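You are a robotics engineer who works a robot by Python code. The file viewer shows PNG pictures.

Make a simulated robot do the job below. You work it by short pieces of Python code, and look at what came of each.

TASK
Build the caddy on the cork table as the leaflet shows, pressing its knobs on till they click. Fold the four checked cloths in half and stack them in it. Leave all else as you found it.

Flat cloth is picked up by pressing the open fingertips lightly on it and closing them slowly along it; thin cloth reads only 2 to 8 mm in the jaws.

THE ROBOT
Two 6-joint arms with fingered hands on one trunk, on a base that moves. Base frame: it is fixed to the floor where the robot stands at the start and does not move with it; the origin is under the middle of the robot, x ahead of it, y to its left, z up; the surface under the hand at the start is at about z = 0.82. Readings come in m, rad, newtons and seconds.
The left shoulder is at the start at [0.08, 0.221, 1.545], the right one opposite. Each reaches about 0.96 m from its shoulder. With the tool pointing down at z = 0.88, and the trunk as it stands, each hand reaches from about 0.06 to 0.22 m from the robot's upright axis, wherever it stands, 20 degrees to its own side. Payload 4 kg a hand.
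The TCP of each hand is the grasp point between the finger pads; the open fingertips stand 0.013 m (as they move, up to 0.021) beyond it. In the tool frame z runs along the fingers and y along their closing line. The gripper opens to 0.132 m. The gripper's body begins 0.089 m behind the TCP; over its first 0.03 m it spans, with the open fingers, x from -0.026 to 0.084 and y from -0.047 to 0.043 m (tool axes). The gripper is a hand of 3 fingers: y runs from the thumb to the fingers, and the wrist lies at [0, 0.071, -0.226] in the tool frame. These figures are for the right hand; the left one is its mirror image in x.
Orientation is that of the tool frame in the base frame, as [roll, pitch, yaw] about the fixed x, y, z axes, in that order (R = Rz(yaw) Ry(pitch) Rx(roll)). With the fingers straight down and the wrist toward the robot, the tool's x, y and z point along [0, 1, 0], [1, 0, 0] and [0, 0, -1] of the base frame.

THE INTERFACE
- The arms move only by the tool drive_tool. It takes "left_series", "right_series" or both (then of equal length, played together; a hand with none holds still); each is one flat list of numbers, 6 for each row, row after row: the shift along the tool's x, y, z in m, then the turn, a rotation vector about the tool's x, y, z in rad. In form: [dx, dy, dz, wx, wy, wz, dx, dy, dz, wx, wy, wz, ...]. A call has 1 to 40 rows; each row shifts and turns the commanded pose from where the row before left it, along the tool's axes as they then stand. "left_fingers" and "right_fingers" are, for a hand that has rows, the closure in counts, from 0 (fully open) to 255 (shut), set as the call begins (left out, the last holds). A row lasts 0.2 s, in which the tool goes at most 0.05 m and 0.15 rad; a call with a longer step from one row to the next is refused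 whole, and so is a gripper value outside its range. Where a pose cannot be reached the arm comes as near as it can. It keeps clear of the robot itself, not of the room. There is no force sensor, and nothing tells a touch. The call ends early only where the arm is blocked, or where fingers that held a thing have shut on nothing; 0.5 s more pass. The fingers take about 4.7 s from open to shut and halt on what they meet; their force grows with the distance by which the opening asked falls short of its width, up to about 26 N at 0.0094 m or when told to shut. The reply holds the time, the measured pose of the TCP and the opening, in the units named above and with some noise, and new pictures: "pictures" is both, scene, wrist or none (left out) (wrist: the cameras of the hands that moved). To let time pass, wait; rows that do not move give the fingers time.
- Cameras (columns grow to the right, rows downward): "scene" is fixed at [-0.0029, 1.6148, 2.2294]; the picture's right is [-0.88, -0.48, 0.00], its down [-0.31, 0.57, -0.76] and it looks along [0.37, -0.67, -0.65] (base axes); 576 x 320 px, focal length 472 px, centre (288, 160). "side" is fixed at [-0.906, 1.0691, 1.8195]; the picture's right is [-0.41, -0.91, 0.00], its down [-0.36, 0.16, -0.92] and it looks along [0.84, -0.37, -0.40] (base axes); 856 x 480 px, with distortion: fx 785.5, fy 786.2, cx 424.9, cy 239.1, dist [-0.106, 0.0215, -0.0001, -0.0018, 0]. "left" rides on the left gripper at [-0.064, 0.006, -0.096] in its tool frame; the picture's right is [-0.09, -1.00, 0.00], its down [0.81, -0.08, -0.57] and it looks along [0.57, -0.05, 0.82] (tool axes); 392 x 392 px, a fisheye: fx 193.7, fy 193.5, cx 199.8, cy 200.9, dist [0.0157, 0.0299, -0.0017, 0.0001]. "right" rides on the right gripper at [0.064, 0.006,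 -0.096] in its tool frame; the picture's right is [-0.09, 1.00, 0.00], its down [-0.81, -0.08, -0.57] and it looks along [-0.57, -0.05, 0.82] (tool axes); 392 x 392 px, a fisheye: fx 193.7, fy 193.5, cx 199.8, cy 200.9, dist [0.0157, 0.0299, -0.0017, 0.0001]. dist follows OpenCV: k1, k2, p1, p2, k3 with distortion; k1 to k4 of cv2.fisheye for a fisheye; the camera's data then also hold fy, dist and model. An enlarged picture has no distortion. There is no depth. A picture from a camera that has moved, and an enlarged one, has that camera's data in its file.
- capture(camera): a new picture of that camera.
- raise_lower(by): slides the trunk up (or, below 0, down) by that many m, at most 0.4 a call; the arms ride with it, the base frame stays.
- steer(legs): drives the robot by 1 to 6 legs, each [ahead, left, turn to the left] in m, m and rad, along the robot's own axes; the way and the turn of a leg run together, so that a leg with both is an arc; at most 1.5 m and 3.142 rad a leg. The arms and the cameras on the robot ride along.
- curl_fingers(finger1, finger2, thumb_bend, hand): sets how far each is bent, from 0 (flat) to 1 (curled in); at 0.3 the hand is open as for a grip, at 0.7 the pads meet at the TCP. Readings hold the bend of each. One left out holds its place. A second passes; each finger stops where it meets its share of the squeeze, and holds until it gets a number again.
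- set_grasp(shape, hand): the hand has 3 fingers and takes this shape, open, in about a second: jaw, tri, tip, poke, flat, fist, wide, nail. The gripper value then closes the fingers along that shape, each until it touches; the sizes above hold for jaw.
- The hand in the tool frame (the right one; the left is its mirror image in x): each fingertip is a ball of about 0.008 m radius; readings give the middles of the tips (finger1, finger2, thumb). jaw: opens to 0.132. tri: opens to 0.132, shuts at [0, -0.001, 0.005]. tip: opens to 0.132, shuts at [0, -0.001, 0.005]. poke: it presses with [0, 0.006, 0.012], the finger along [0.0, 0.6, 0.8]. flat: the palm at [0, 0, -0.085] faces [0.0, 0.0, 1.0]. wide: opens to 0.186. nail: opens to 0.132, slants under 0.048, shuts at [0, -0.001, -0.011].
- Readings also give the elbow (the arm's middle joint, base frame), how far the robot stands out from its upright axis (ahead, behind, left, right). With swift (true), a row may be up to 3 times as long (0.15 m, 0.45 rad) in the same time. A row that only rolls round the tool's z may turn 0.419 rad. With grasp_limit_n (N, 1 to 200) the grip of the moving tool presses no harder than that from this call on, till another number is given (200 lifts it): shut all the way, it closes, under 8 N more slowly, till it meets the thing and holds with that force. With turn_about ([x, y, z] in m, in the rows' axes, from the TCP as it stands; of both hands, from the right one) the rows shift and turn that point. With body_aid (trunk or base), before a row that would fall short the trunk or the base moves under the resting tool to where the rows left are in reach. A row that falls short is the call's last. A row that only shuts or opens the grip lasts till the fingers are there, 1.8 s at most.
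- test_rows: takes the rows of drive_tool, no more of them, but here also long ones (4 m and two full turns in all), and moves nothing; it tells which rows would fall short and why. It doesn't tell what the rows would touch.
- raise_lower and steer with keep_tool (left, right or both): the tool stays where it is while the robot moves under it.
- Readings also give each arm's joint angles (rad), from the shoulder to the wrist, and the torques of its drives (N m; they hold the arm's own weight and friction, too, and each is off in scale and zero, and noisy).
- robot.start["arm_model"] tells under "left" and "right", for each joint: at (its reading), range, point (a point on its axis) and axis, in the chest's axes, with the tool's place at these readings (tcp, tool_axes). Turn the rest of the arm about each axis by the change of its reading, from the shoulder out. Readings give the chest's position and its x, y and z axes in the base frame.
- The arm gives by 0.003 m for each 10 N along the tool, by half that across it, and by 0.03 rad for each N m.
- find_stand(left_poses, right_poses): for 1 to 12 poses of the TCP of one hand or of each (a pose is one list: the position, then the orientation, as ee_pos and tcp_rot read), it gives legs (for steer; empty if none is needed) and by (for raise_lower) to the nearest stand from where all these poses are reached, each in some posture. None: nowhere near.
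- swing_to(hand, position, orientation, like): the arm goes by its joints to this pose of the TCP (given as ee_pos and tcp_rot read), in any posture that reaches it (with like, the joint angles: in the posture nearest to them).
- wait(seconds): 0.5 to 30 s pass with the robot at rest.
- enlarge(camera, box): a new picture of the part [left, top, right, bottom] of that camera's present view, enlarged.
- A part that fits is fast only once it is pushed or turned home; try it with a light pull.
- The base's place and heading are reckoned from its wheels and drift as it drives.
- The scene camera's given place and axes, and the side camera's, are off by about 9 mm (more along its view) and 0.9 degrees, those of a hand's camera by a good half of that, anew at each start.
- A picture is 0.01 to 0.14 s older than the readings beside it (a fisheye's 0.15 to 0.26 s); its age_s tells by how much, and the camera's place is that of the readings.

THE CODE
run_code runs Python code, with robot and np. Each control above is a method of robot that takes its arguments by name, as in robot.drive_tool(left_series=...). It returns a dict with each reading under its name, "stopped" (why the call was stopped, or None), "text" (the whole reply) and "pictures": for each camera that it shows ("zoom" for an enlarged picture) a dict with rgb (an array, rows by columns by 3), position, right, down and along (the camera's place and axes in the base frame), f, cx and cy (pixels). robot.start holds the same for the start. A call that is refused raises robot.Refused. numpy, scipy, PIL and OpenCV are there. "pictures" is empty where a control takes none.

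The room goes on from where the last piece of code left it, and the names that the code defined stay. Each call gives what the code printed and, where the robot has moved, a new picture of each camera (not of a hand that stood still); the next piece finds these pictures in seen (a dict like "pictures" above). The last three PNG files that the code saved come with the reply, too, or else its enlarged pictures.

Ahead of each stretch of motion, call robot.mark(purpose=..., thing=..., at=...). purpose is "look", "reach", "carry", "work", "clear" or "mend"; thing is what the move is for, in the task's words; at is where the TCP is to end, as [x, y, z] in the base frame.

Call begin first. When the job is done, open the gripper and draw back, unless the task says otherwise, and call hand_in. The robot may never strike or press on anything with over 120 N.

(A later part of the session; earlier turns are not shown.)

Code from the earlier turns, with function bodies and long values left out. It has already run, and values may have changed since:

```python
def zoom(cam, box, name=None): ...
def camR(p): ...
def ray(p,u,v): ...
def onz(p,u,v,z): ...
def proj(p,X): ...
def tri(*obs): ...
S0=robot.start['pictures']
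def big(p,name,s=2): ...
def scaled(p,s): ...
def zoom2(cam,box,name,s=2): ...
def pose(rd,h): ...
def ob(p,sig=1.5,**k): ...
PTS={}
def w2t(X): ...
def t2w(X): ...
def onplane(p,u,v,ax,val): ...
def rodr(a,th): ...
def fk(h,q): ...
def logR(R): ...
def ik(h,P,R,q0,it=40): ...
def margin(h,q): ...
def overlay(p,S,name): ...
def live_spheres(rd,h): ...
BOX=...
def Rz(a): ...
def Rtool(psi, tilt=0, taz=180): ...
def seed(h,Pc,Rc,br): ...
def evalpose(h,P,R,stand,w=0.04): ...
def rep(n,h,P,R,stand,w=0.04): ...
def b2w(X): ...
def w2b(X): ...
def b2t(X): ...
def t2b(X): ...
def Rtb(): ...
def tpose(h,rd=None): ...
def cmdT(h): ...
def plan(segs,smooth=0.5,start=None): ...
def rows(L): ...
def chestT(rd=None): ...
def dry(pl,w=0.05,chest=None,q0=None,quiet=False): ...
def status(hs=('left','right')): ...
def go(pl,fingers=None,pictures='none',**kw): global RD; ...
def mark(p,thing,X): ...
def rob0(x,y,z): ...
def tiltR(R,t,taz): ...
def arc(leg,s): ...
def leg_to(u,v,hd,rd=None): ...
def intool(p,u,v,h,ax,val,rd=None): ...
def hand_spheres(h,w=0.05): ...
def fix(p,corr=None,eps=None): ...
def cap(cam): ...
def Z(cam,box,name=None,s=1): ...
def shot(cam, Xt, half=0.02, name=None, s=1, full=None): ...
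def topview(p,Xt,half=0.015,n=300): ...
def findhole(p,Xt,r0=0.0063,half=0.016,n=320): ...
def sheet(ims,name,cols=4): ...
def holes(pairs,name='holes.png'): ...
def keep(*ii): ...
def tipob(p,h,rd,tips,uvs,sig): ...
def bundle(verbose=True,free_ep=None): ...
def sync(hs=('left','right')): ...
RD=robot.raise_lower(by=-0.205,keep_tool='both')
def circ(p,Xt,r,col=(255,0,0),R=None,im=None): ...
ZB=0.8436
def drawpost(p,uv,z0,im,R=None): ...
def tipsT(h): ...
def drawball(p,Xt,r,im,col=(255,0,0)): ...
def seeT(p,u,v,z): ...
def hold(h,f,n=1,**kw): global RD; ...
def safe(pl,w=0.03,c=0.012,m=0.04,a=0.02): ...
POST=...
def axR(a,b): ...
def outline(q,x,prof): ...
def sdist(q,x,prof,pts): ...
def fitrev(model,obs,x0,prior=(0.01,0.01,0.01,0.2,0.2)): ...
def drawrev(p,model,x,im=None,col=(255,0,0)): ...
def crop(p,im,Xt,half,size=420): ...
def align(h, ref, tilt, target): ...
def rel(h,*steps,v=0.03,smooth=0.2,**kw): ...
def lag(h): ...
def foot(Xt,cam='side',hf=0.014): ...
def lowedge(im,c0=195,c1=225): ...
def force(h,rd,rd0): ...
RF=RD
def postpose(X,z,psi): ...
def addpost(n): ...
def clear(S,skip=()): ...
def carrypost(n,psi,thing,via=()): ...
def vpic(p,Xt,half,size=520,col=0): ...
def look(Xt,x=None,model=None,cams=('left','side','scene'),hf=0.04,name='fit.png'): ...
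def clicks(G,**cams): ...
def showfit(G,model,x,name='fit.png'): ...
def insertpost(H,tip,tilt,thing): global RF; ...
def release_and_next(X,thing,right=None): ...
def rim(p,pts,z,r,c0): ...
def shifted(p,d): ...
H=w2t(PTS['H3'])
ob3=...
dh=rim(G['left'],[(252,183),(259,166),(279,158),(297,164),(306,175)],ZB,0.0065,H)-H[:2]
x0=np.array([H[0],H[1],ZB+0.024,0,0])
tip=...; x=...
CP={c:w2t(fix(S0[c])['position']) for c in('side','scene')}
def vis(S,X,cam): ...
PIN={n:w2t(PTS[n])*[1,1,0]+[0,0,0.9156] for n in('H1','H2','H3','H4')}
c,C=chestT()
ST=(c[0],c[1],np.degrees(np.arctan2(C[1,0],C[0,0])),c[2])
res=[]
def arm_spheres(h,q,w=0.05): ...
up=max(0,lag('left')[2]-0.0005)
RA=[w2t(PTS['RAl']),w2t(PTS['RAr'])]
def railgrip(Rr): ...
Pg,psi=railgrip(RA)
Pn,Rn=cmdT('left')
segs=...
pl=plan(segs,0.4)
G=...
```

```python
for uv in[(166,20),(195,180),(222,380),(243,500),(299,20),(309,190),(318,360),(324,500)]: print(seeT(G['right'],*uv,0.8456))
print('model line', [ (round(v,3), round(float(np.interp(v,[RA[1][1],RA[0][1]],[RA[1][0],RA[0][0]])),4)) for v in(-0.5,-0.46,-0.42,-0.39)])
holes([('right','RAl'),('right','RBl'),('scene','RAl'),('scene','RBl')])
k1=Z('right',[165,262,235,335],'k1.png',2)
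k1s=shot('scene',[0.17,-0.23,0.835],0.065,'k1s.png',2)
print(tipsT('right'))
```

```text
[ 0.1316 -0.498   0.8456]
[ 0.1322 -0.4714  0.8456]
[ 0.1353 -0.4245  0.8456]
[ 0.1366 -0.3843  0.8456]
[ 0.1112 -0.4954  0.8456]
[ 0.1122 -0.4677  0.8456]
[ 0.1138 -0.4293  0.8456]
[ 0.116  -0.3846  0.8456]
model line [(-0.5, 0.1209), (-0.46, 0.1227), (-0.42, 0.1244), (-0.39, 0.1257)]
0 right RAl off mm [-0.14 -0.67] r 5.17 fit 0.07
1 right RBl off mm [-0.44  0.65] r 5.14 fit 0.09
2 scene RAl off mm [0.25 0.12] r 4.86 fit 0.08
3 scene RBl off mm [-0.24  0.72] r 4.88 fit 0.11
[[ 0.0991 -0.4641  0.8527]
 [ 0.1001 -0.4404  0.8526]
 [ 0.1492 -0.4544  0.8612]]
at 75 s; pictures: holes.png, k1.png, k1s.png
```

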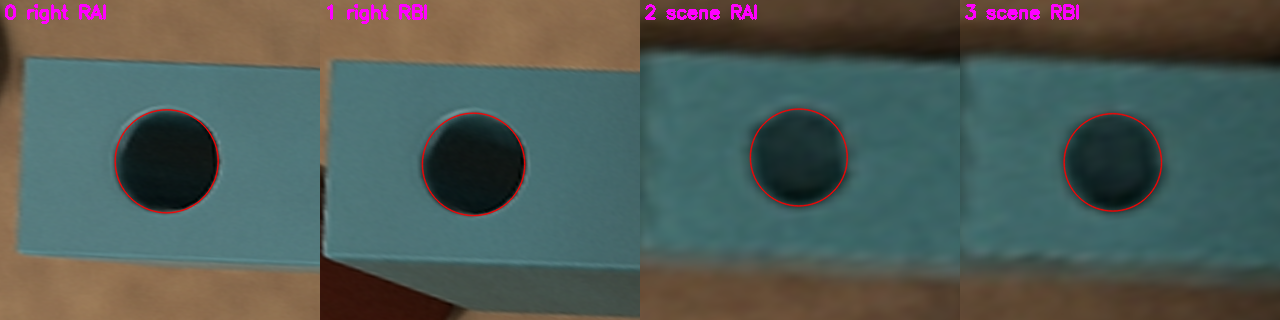

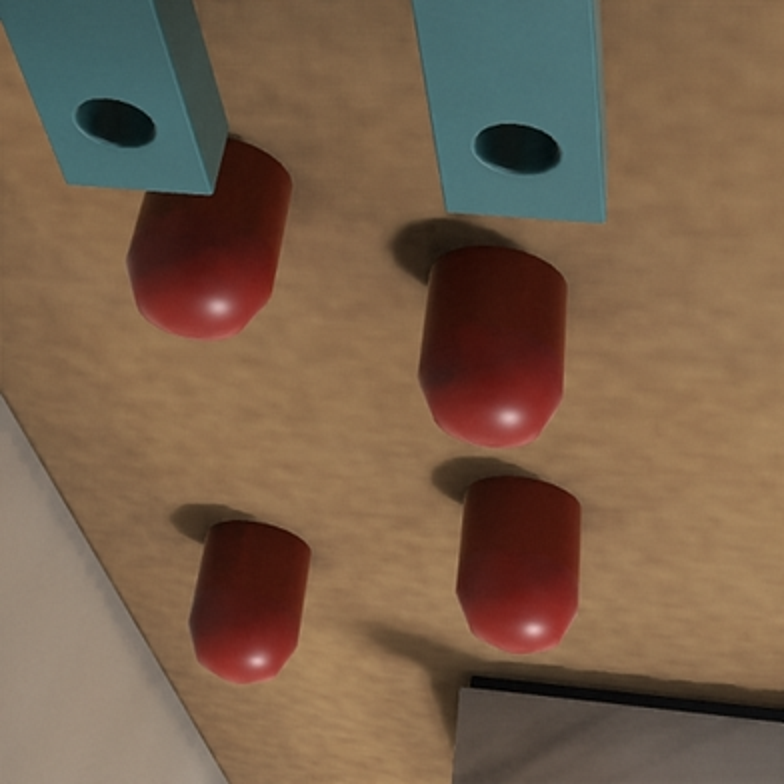

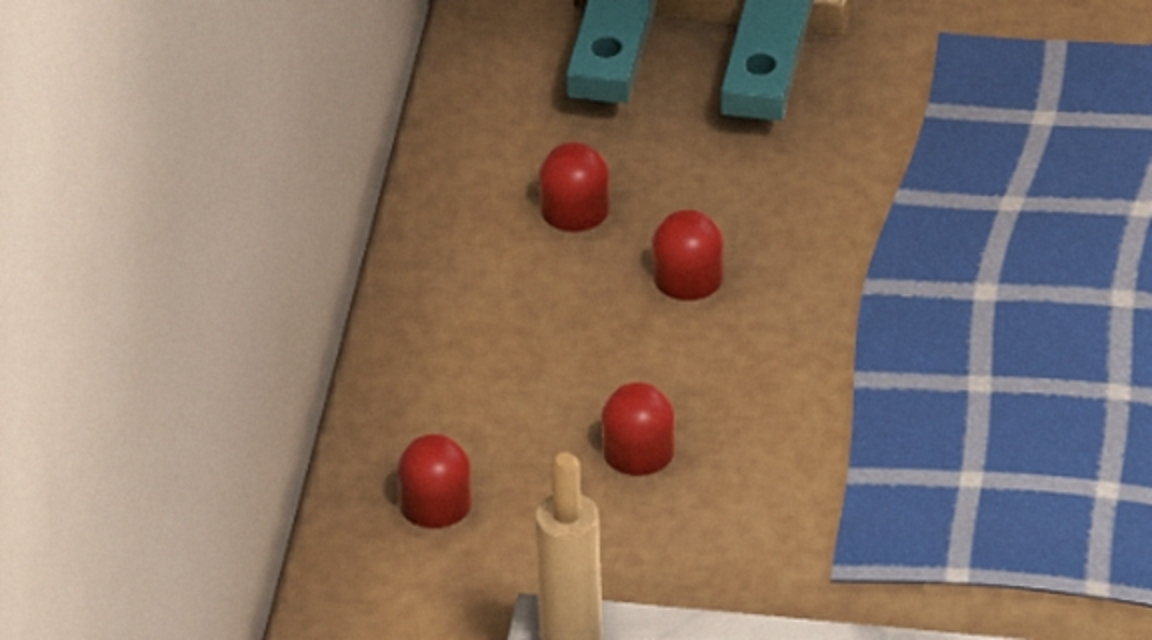

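```python
keep(0,1,2,3)
HELD={}
_arm=arm_spheres
def arm_spheres(h,q,w=0.05):
    S=_arm(h,q,w)
    if h in HELD:
        P,R,_,_=fk(h,q); S=np.r_[S,np.c_[P+HELD[h][:,:3]@R.T,HELD[h][:,3]]]
    return S
Rg=Rtool(psi,2,psi)
pl=plan([dict(right=(Pg+[-0.001,0,0],Rg),v=0.04,w=0.2)],0.3)
if safe(pl,0.034):
    go(pl); hold('right',255)
    G=look(Pg,cams=('right','scene'),hf=0.05,name='pick.png')
RAILS=np.array([[x,0,0.004,0.006] for x in np.linspace(-0.12,0.2,17)])
def railcarry(vt,thing,ub=0.045):
    HELD['right']=RAILS; Pn,Rn=cmdT('right'); Rp=Rtool(-90,2,-90); Ph=np.array([-0.04,vt,0.9156+0.006+0.005+0.004])
    segs=[dict(right=(Pn+[0,0,0.005],None),v=0.03),dict(right=([ub,Pn[1]+0.003,Pn[2]+0.008],None),v=0.12),
          dict(right=([-0.04,Pn[1]+0.03,0.90],Rz(12)@Rn),v=0.18),dict(right=([-0.085,-0.25,0.955],Rtool(-135,2,-135))),
          dict(right=([-0.055,vt-0.03,0.955],Rp)),dict(right=(Ph+[0,0,0.012],Rp),v=0.1),dict(right=(Ph,Rp),v=0.05)]
    mark('carry',thing,Ph); return plan(segs,0.5)
pl=railcarry(0.09,'first rail'); dry(pl,0.02)
```

```text
right rows 5 margin (0.28, 'j', 7, 4) clear (0.016, 'shelf', 29, 0) err 0 dq 0.03 end [ 0.43  0.47  1.34  0.28 -1.13  2.72]
between arms (0.326, 60, 60, 0)
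right T [ 0.1218 -0.4538  0.8448] off cmd mm [-0.2 -0.2  0.2] deg [-0.18 -0.09 -0.25] w 0.034 tq [-1.52, 19.31, -0.27, 5.79, 0.01, 0.67, 0.15]
right T [ 0.1218 -0.4536  0.8448] off cmd mm [-0.1 -0.   0.2] deg [-0.23  0.03 -0.19] w 0.0168 tq [-1.1, 18.9, -0.43, 6.36, 0.07, 0.75, 0.11]
[[0.0118, 0.016, 0.0044], [-0.0118, 0.0162, 0.0045], [-0.0003, -0.0136, 0.0031]] [0.65, 0.65, 0.65] 78.4
right rows 24 margin (0.16, 'j', 6, 13) clear (0.004, 'postH3', 62, 24) err 0 dq 0.12 end [-0.52  0.35  1.79  0.63 -1.7   2.31]
between arms (0.178, 54, 19, 23)
at 78 s; pictures: scene, right, side, pick.png
```

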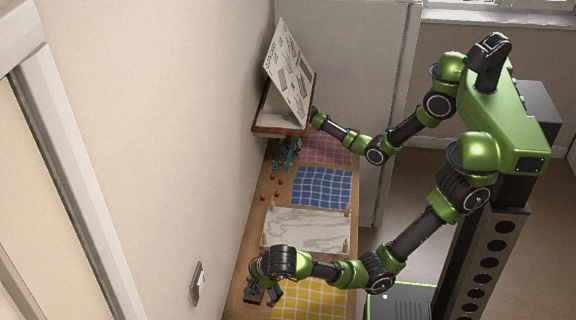

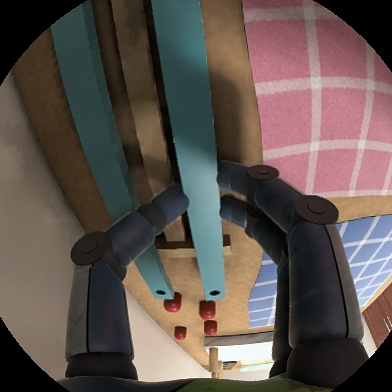

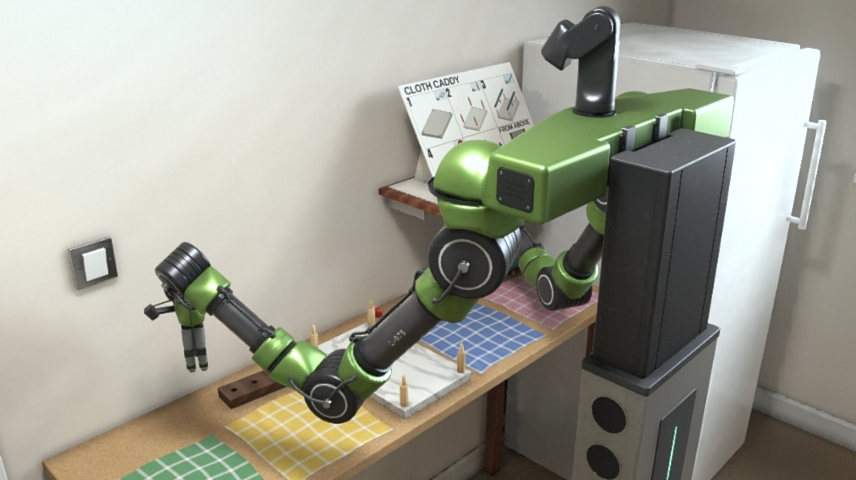

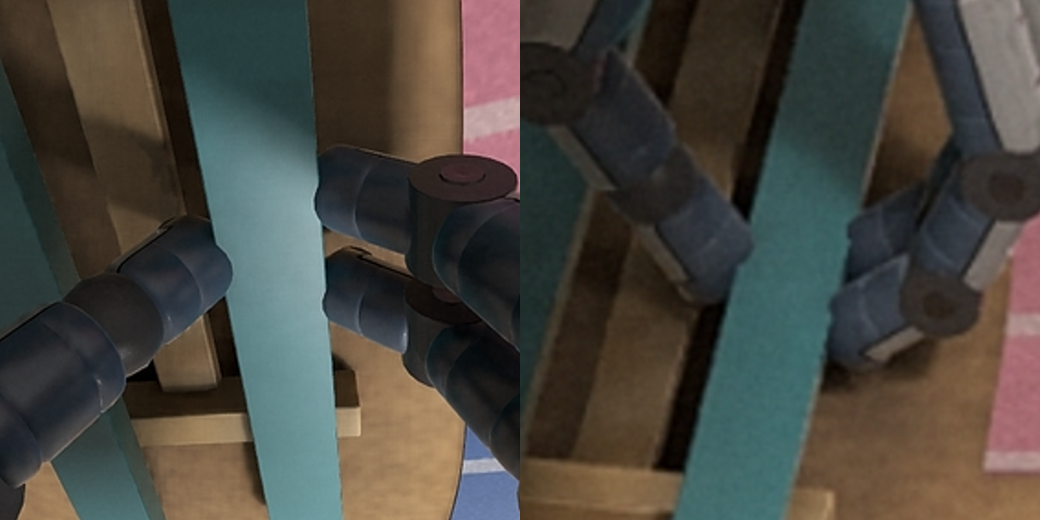

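```python
def railcarry(vt,thing,ub=0.045,via=None):
    HELD['right']=RAILS; Pn,Rn=cmdT('right'); Rp=Rtool(-90,2,-90); Ph=np.array([-0.04,vt,0.9156+0.009+0.005+0.004])
    segs=[dict(right=(Pn+[0,0,0.005],None),v=0.03),dict(right=([ub,Pn[1]+0.003,Pn[2]+0.008],None),v=0.12),
          dict(right=([-0.04,Pn[1]+0.03,0.90],Rz(12)@Rn),v=0.18),dict(right=via or([-0.085,-0.25,0.96],Rtool(-135,2,-135))),
          dict(right=([-0.055,vt-0.02,0.958],Rp)),dict(right=(Ph+[0,0,0.012],Rp),v=0.1),dict(right=(Ph,Rp),v=0.05)]
    mark('carry',thing,Ph); return plan(segs,0.5)
pl=railcarry(0.09,'first rail')
def looks(items,name='fit.png',cols=3):
    G={}; ims=[]
    for k,(c,Xt,hf) in enumerate(items):
        g=shot(c,Xt,hf*1.15,s=1 if c=='side' else 2)
        if g is None: ims.append(np.zeros((520,520,3),np.uint8)); continue
        G[k]=vpic(g,Xt,hf,520,k%cols); G[k]['row']=520*(k//cols); ims.append(G[k]['rgb'])
    sheet(ims,name,cols); return G
if safe(pl,0.02,c=0.006):
    go(pl); print(RD['right_fingertips'])
    G=looks([(c,PIN[n]+[0,0,0.003],0.03) for n in('H2','H3') for c in('side','scene')]+[('right',PIN['H3']+[0,0,0.003],0.03),('left',PIN['H3'],0.03)],cols=2)
```

```text
right rows 24 margin (0.15, 'j', 6, 13) clear (0.007, 'postH3', 62, 24) err 0 dq 0.12 end [-0.52  0.35  1.8   0.63 -1.7   2.32]
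between arms (0.178, 54, 19, 23)
right T [-0.0378  0.0915  0.9324] off cmd mm [ 2.2  1.5 -1.2] deg [-0.08 -0.17 -0.43] w 0.0172 tq [-1.25, 16.19, -0.35, 5.36, 0.28, 0.63, 0.1]
[[0.0118, 0.016, 0.0044], [-0.0118, 0.0162, 0.0045], [-0.0004, -0.0151, 0.0029]]
at 84 s; pictures: scene, right, side, fit.png
```

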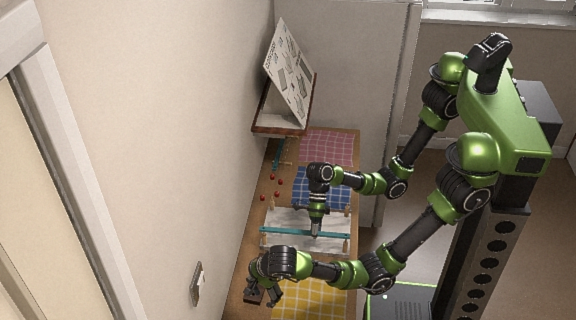

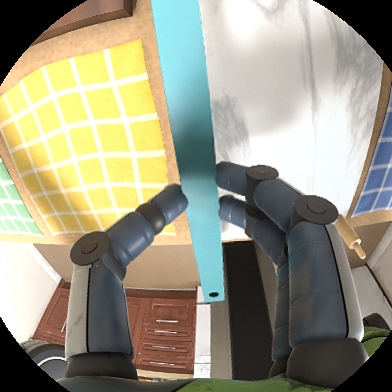

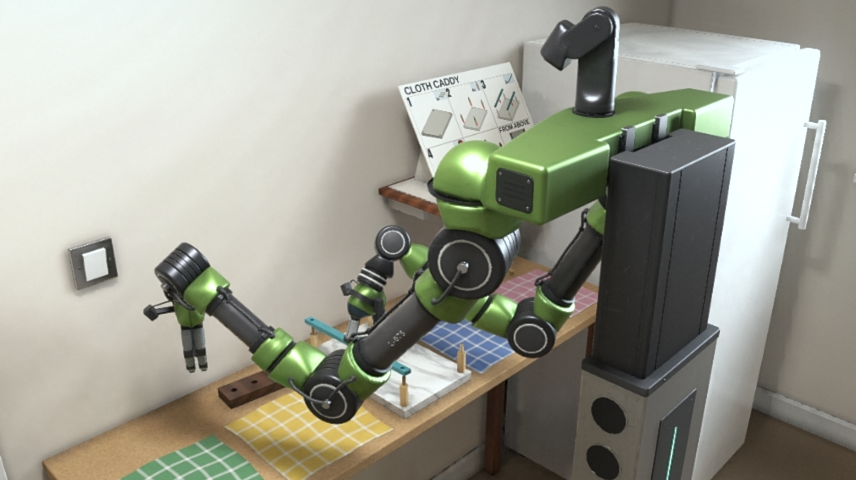

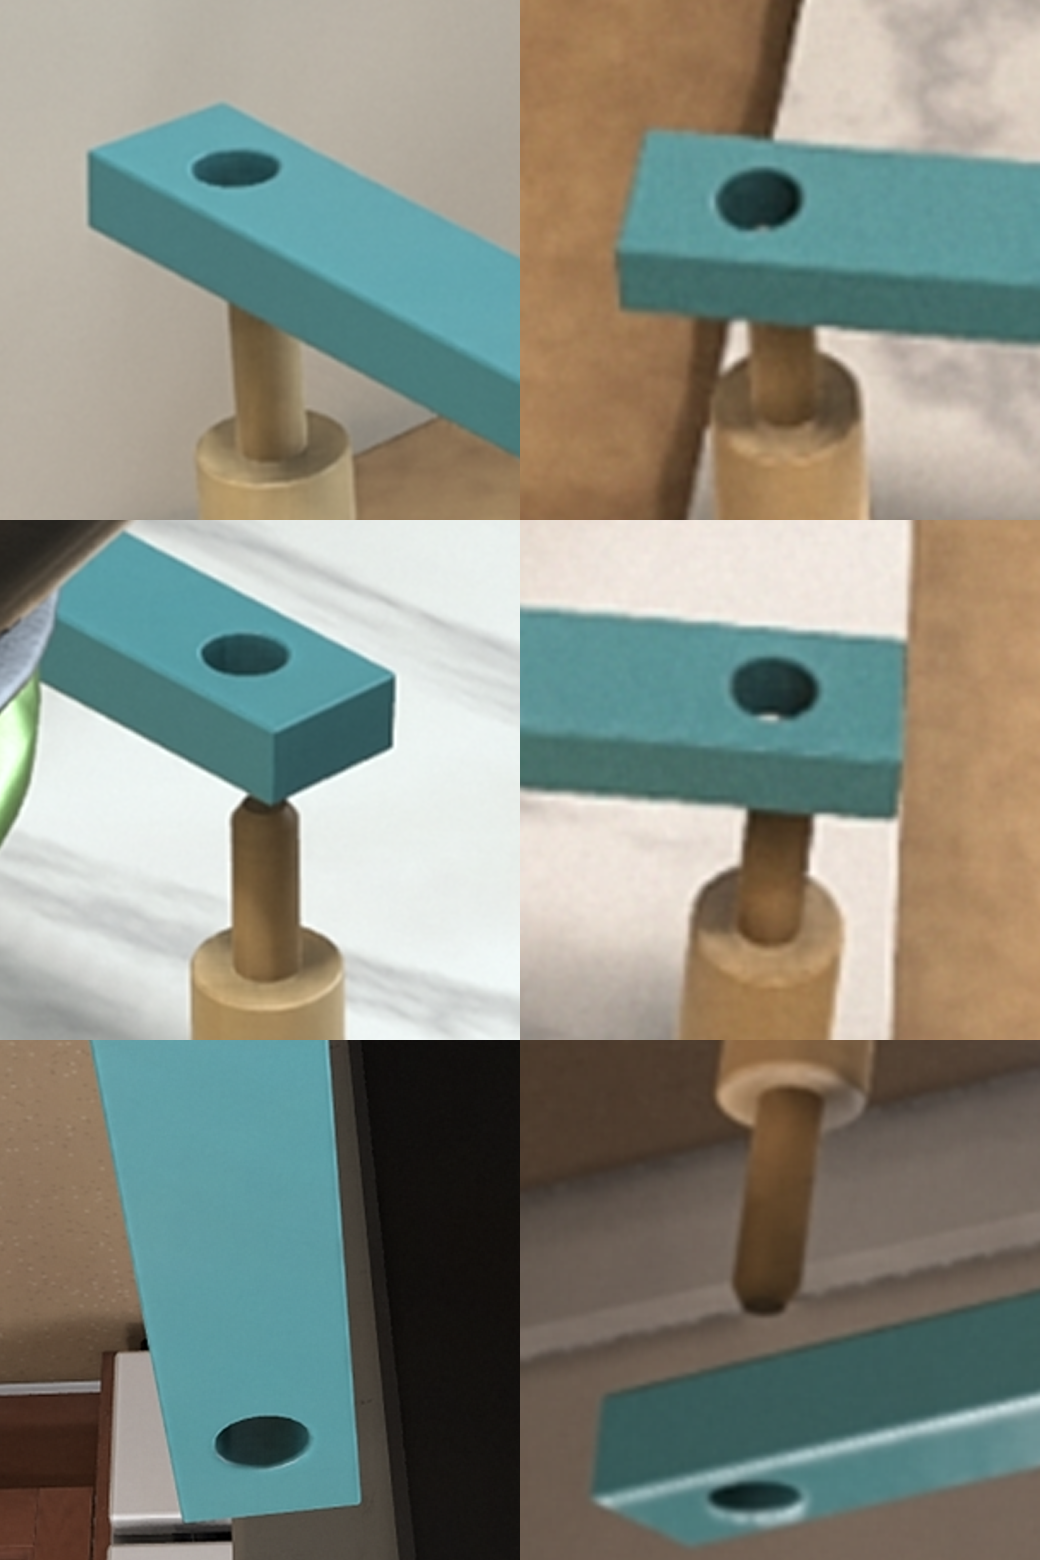

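```python
def T2(*a):
    X,e=tri(*[(fix(G[k]),u-G[k]['col'],v-G[k]['row']) for k,u,v in a]); return w2t(X),e
hf_,e1_=T2((0,236,168),(1,759,198)); hn_,e2_=T2((2,246,655),(3,774.5,688))
sf_,e3_=T2((0,273,447),(1,787,406)); sn_,e4_=T2((2,267.5,964),(3,767,923))
print('holes',hf_,hn_,e1_,e2_,np.linalg.norm(hf_-hn_)); print('shoulders',sf_,sn_,e3_,e4_)
for a in[((0,89,153),(1,617,250)),((0,222,102),(1,648,130)),((0,89,226),(1,621,308)),((2,274,735),(3,898,762)),((2,394,676),(3,906,643)),((2,273,805),(3,894,818))]: print(T2(*a))
print(PIN['H2'],PIN['H3'])
```

```text
holes [0.1522 0.0908 0.9303] [-0.1476  0.0904  0.9346] [0.0, 0.0] [0.0, 0.0] 0.2997656619275776
shoulders [0.1504 0.0897 0.8934] [-0.1499  0.0899  0.8932] [0.0002, 0.0002] [0.0002, 0.0002]
(array([0.167 , 0.1006, 0.9304]), [0.0001, 0.0001])
(array([0.1667, 0.0814, 0.9295]), [0.0001, 0.0001])
(array([0.1668, 0.1014, 0.9212]), [0.0, 0.0])
(array([-0.1619,  0.0999,  0.9348]), [0.0, 0.0])
(array([-0.1624,  0.0812,  0.9341]), [0.0001, 0.0001])
(array([-0.1622,  0.1005,  0.9258]), [0.0, 0.0])
[0.1502 0.0898 0.9156] [-0.1496  0.0904  0.9156]
at 84 s; pictures: none, as the robot has not moved
```

```python
def seatrail(ref,tilt,yaw,tgt,thing):
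    global RF
    RF=RD; P,R=cmdT('right'); D=Rz(-yaw)@axR(*np.radians(tilt)).T
    Pa=np.array([tgt[0],tgt[1],0.9156+0.002])+D@(P-np.array(ref)); Rr=D@R
    mark('work',thing,Pa-[0,0,0.024])
    go(plan([dict(right=(Pa,Rr),v=0.015,w=0.12),dict(right=(Pa-[0,0,0.009],Rr),v=0.015)],0.2)); print(force('right',RD,RF))
seatrail([0.0023,0.0911,0.9226],[3,0.82],0.13,[0.0003,0.0899],'first rail')
G=looks([(c,PIN[n]+[0,0,-0.005],0.03) for n in('H2','H3') for c in('side','scene')],cols=2)
```

```text
right T [-0.04    0.0896  0.9187] off cmd mm [ 2.1  0.1 -0.3] deg [-0.18  0.13 -0.33] w 0.0168 tq [-0.98, 15.92, -0.35, 5.13, 0.23, 0.71, 0.06]
[0.5 0.7]
at 86 s; pictures: scene, right, side, fit.png
```

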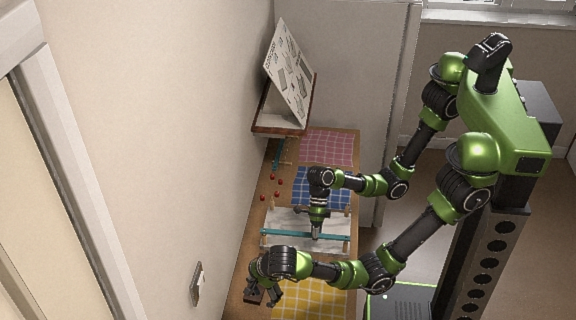

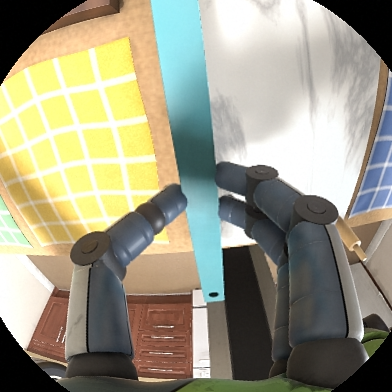

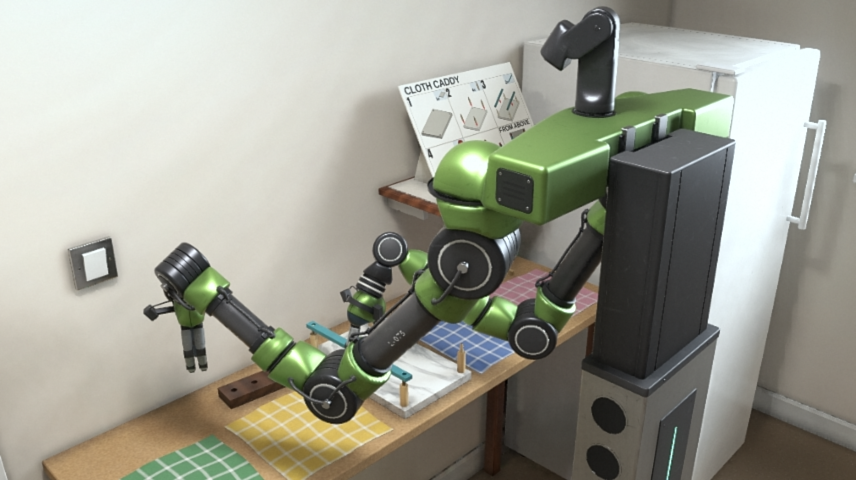

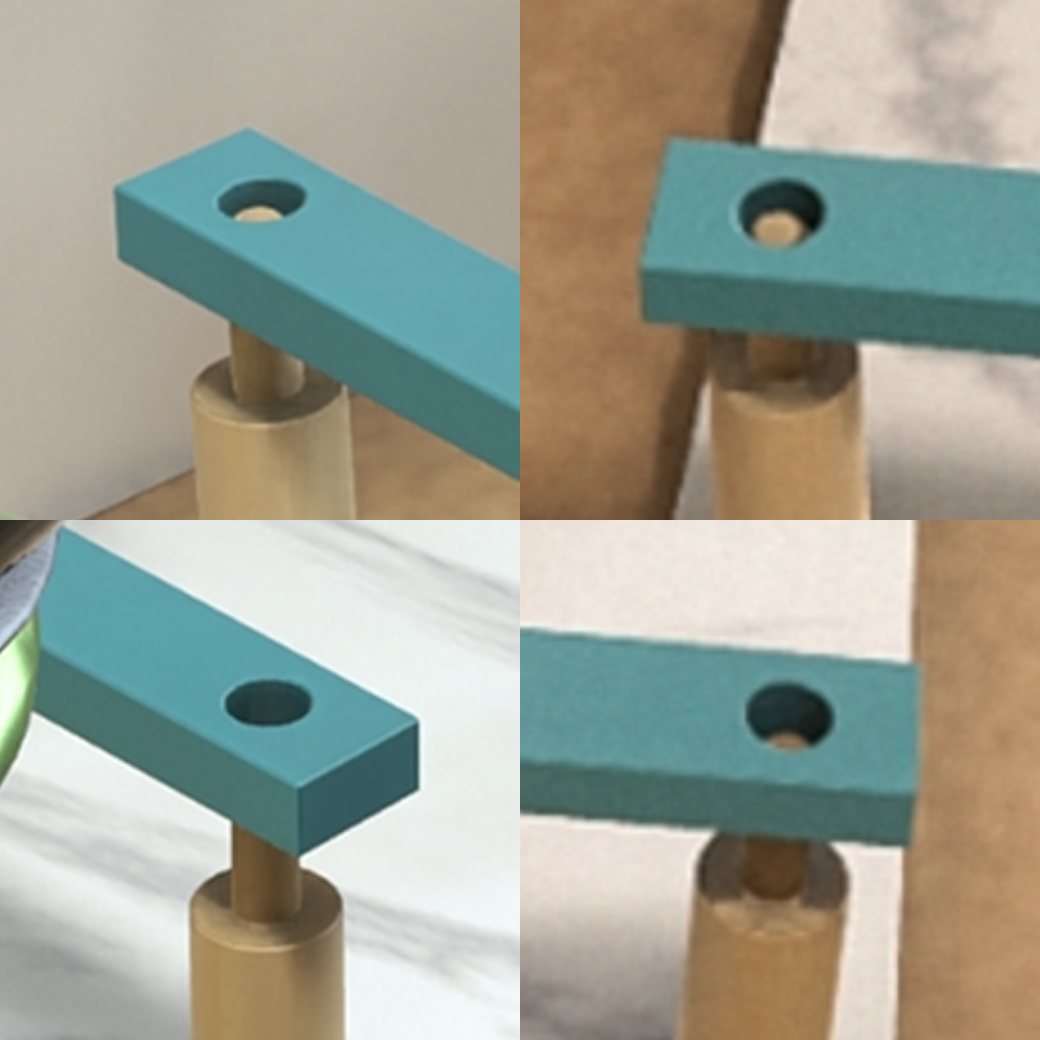

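```python
rel('right',[0,0,-0.0195],v=0.03); print(force('right',RD,RF))
G=looks([(c,PIN[n]+[0,0,-0.012],0.03) for n in('H2','H3') for c in('side','scene')],cols=2)
```

```text
right T [-0.0396  0.09    0.9021] off cmd mm [2.5 0.5 2.6] deg [-0.12 -0.1  -0.33] w 0.0172 tq [-1.05, 12.95, -0.35, 3.13, -0.05, 0.57, 0.03]
[6.4 6.3]
at 87 s; pictures: scene, right, side, fit.png
```

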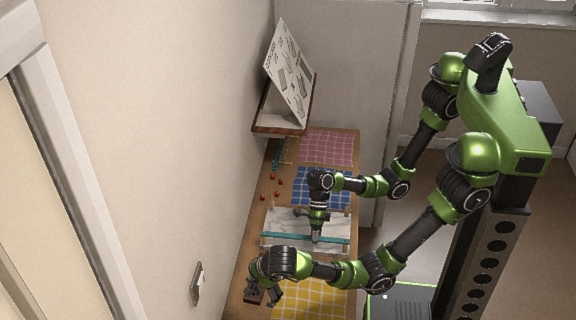

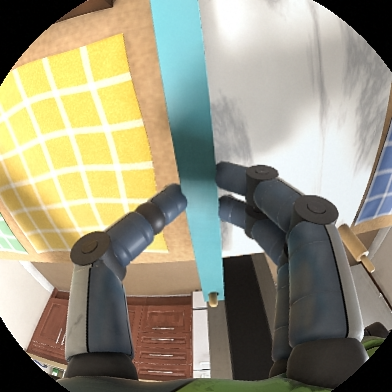

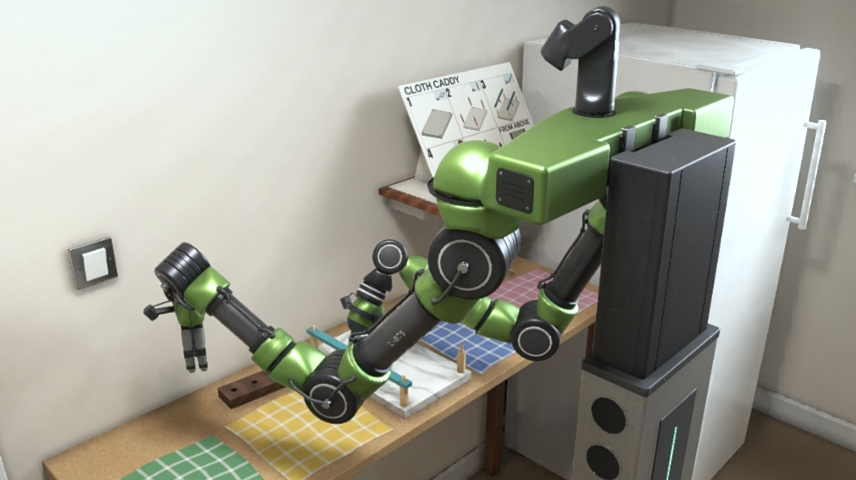

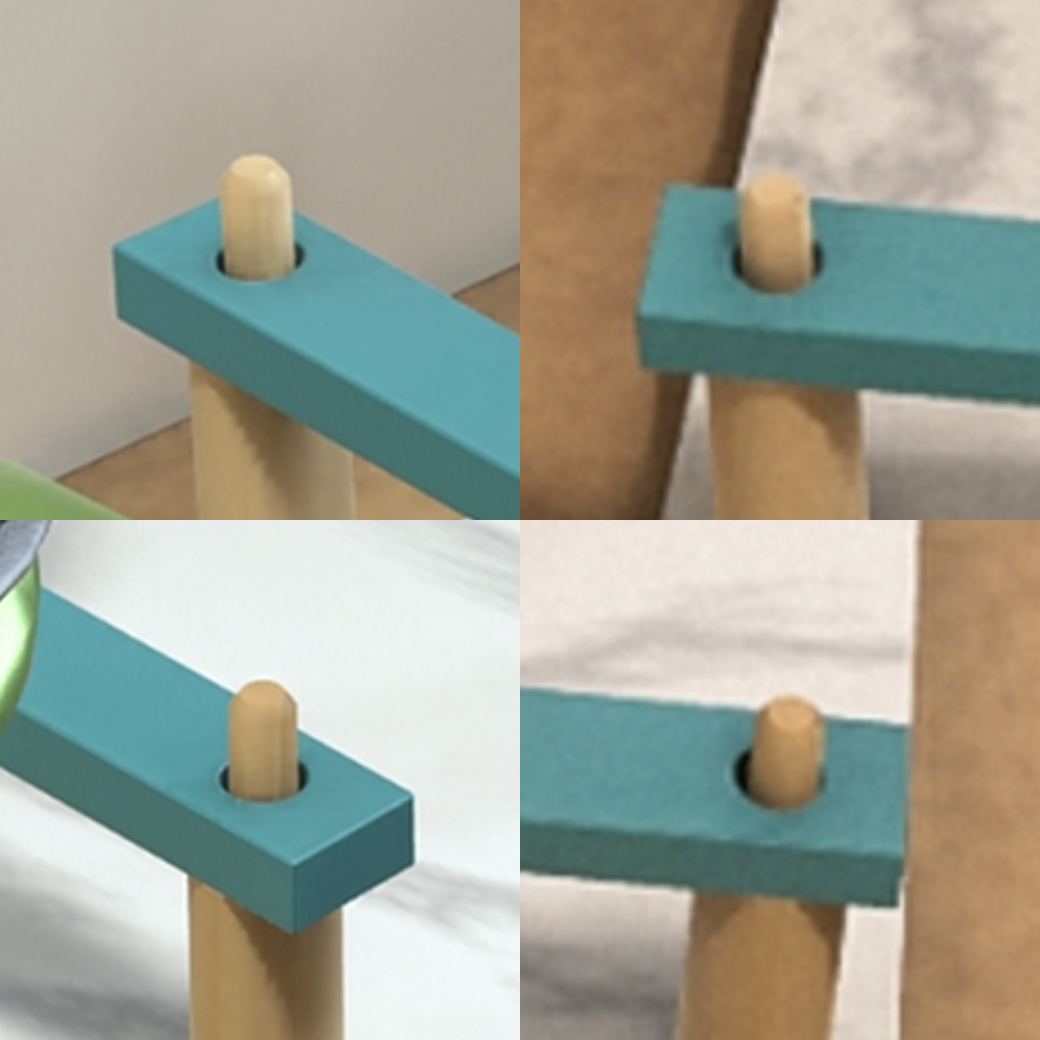

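```python
HELD.clear()
BOX['railL']=([-0.166,0.079,0.893],[0.166,0.101,0.904])
def letgo(h,f,thing,t=0.6):
    Pn,Rn=cmdT(h); up=max(0,lag(h)[2]-0.0003); mark('clear',thing,Pn+[0,0,0.04])
    go(plan([{h:(Pn+[0,0,up],None),'t':0.2},{h:(None,None),'t':t}],0.1),fingers={h:f})
letgo('right',196,'first rail')
RB=[w2t(PTS['RBl'])+[-0.0003,0.0006,0],w2t(PTS['RBr'])]
Pg,psi=railgrip(RB); Pg=Pg+[-0.0018,0,0]; print(Pg,psi); Pn,Rn=cmdT('right')
segs=[dict(right=([Pn[0],Pn[1],0.935],None),v=0.12),dict(right=([-0.055,0.03,0.95],Rtool(-98))),
      dict(right=([-0.08,-0.24,0.94],Rtool(-140,4,-160))),dict(right=([0.0,-0.43,0.888],Rtool(psi+5,10,psi))),
      dict(right=([0.09,-0.454,0.872],Rtool(psi,13,psi))),dict(right=(Pg+[-0.002,0,0.019],Rtool(psi,12,psi)),v=0.14),
      dict(right=(Pg+[0,0,0.013],Rtool(psi,8,psi)),v=0.04,w=0.25)]
pl=plan(segs,0.4); mark('reach','second rail',Pg)
if RD['right_width']>0.027 and safe(pl,0.031,c=0.005):
    go(pl); G=look(Pg,cams=('right','scene'),hf=0.075)
```

```text
right T [-0.0406  0.0896  0.9014] off cmd mm [ 1.5  0.2 -0.4] deg [-0.18  0.13 -0.33] w 0.0318 tq [-1.06, 15.77, -0.37, 5.39, 0.23, 0.58, 0.1]
[ 0.1708 -0.4559  0.8446] -182.7142271243127
right rows 23 margin (0.23, 'j', 6, 4) clear (0.009, 'wall', 15, 23) err 0 dq 0.13 end [ 0.42  0.55  1.23  0.33 -1.    2.71]
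between arms (0.174, 54, 19, 1)
right T [ 0.1705 -0.457   0.8587] off cmd mm [-0.3 -1.1  1.1] deg [ 0.11 -0.12 -0.19] w 0.0322 tq [-0.85, 20.26, -0.31, 5.83, 0.1, 0.9, 0.06]
at 93 s; pictures: scene, right, side, fit.png
```

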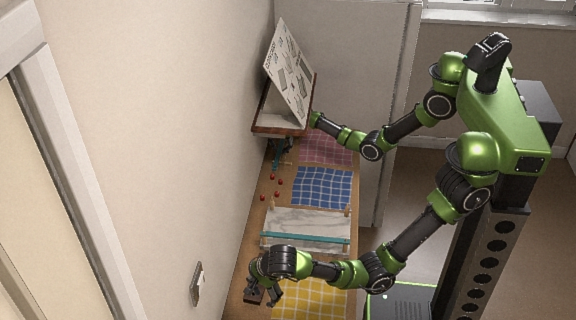

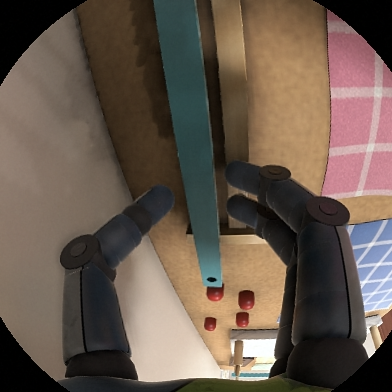

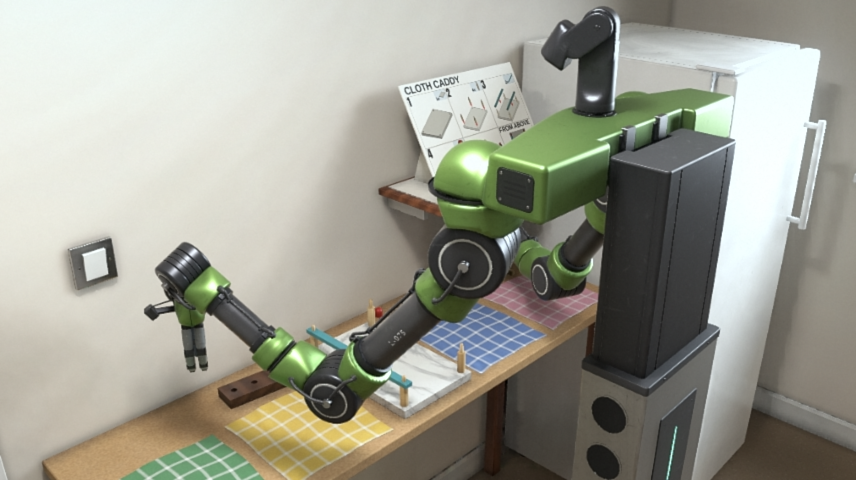

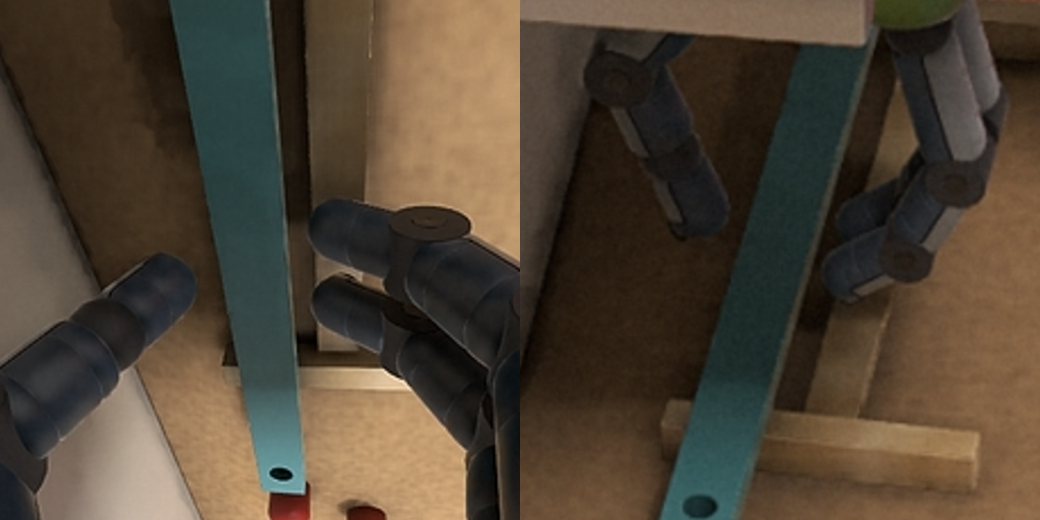

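```python
print([seeT(G['right'],*uv,0.8456)[:2] for uv in[(176,20),(212,220),(270,20),(286,220)]])
pl=plan([dict(right=(Pg+[0.0005,0.0005,-0.0003],Rtool(psi,3.5,psi)),v=0.04,w=0.2)],0.3)
if safe(pl,0.031,c=0.004):
    go(pl); hold('right',255)
    G=look(Pg,cams=('right','scene'),hf=0.05,name='pick.png')
    HELD['right']=RAILS; Pn,Rn=cmdT('right'); Rp=axR(0,np.radians(-0.7))@Rtool(-90,-1,-90); Ph=np.array([-0.042,-0.0905,0.9335])
    segs=[dict(right=(Pn+[-0.001,0,0.005],None),v=0.03),dict(right=([0.04,Pn[1]+0.003,Pn[2]+0.008],None),v=0.12),
          dict(right=([-0.04,Pn[1]+0.03,0.90],Rz(12)@Rn),v=0.18),dict(right=([-0.085,-0.26,0.955],Rtool(-130,2,-130))),
          dict(right=([-0.06,-0.11,0.956],Rp)),dict(right=(Ph+[0,0,0.012],Rp),v=0.1),dict(right=(Ph,Rp),v=0.05)]
    mark('carry','second rail',Ph); pl=plan(segs,0.5)
    if 0.012<RD['right_width']<0.022 and safe(pl,0.02,c=0.005):
        go(pl); print(RD['right_fingertips'])
        G=looks([(c,PIN[n]+[0,0,0.003],0.03) for n in('H1','H4') for c in('side','scene')]+[('right',PIN['H4']+[0,0,0.003],0.03),('left',PIN['H4'],0.03)],cols=2)
```

```text
[array([ 0.1797, -0.5166]), array([ 0.1819, -0.4701]), array([ 0.16  , -0.5137]), array([ 0.1618, -0.4683])]
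right rows 4 margin (0.28, 'j', 7, 3) clear (0.004, 'wall', 15, 4) err 0 dq 0.04 end [ 0.4   0.59  1.13  0.29 -1.02  2.72]
between arms (0.326, 60, 60, 0)
right T [ 0.1711 -0.457   0.8458] off cmd mm [-0.2 -1.7  1.5] deg [-0.12 -0.19 -0.25] w 0.0322 tq [-1.73, 20.39, -0.35, 6.19, -0.02, 0.68, 0.14]
right T [ 0.1709 -0.4563  0.8457] off cmd mm [-0.3 -0.9  1.4] deg [-0.12 -0.19 -0.25] w 0.0198 tq [-0.97, 21.04, -0.32, 6.35, 0.11, 0.77, 0.1]
[[0.0118, 0.0142, 0.0047], [-0.0119, 0.0153, 0.0041], [0.0, -0.0157, 0.0025]] [0.66, 0.66, 0.63] 96.4
right rows 25 margin (-0.03, 'j', 6, 21) clear (0.005, 'postH4', 61, 25) err 0 dq 0.11 end [-0.16  0.22  2.01  0.74 -1.97  2.11]
between arms (0.317, 54, 15, 23)
NOT RUN
at 96 s; pictures: scene, right, side, pick.png
```

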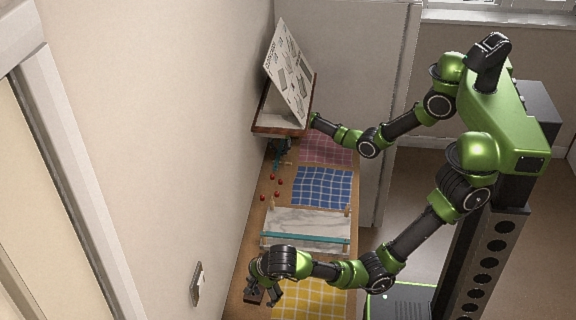

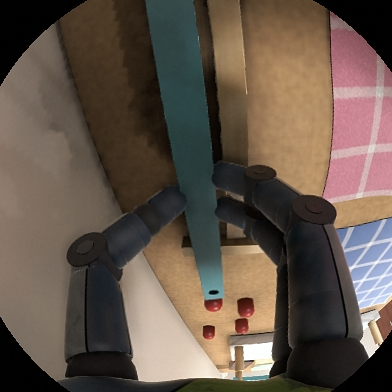

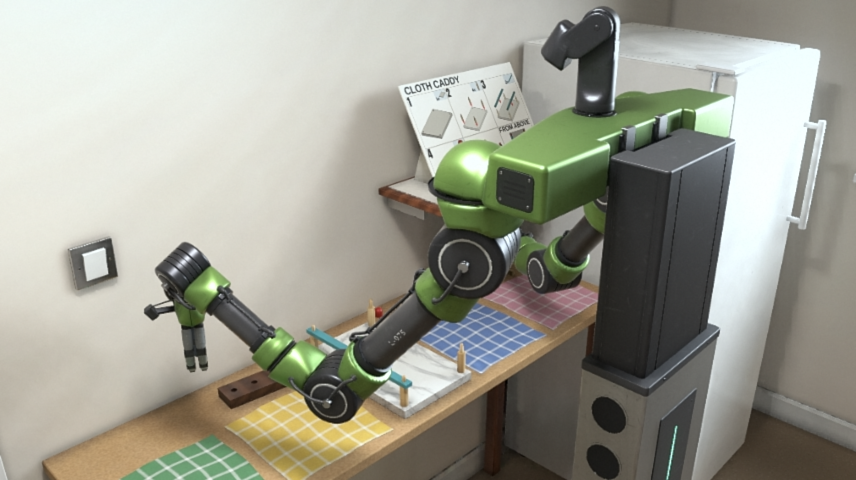

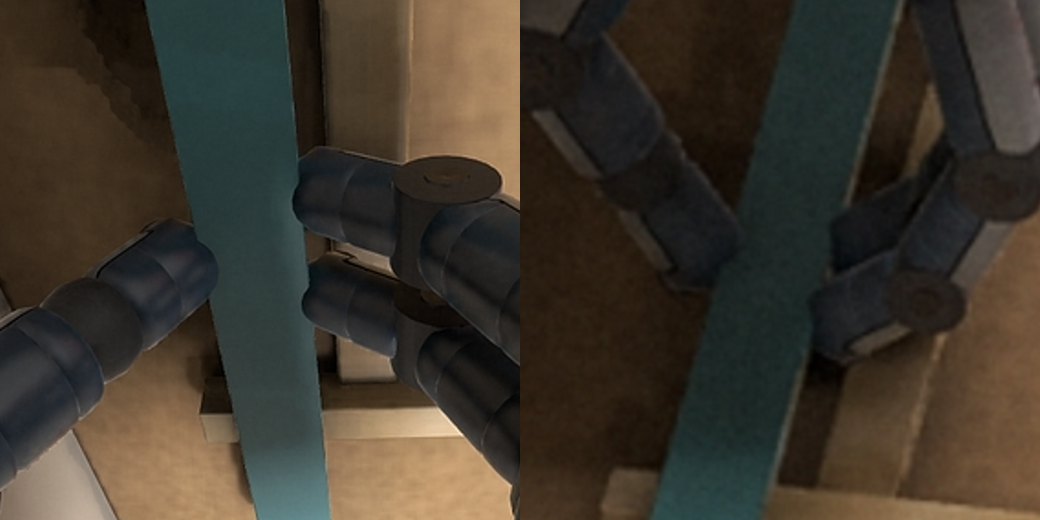

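```python
Ph=np.array([-0.0405,-0.0905,0.9325])
segs=[dict(right=(Pn+[-0.001,0,0.005],None),v=0.03),dict(right=([0.04,Pn[1]+0.003,Pn[2]+0.008],None),v=0.12),
      dict(right=([-0.04,Pn[1]+0.03,0.895],Rz(12)@Rn),v=0.18),dict(right=([-0.07,-0.26,0.935],Rtool(-130,2,-130))),
      dict(right=([-0.043,-0.115,0.938],Rz(-5)@Rp)),dict(right=(Ph+[0,0,0.003],Rp),v=0.07,w=0.3),dict(right=(Ph,Rp),v=0.03)]
pl=plan(segs,0.5)
t=robot.test_rows(right_series=rows(pl['right']))['text']; print(t[:200])
if safe(pl,0.02,c=0.004,m=0.015) and t.startswith('every'):
    go(pl); print(RD['right_fingertips'])
    G=looks([(c,PIN[n]+[0,0,0.003],0.03) for n in('H1','H4') for c in('side','scene')]+[('right',PIN['H4']+[0,0,0.003],0.03),('left',PIN['H4'],0.03)],cols=2)
```

```text
every row is in reach
right fingertips at the last pose, as now bent (base frame): [[0.554, 0.417, 0.928], [0.532, 0.407, 0.928], [0.531, 0.44, 0.93]]
right rows 24 margin (0.03, 'j', 6, 22) clear (0.004, 'postH4', 61, 24) err 0 dq 0.11 end [-0.16  0.22  2.01  0.74 -1.97  2.11]
between arms (0.318, 54, 15, 24)
right T [-0.0392 -0.0905  0.9318] off cmd mm [ 1.3  0.  -0.7] deg [-0.01  0.07 -0.43] w 0.0196 tq [-0.83, 14.07, -0.26, 4.9, 0.3, 0.44, 0.11]
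[[0.0118, 0.0142, 0.0047], [-0.0121, 0.0137, 0.0038], [0.0001, -0.017, 0.002]]
at 102 s; pictures: scene, right, side, fit.png
```

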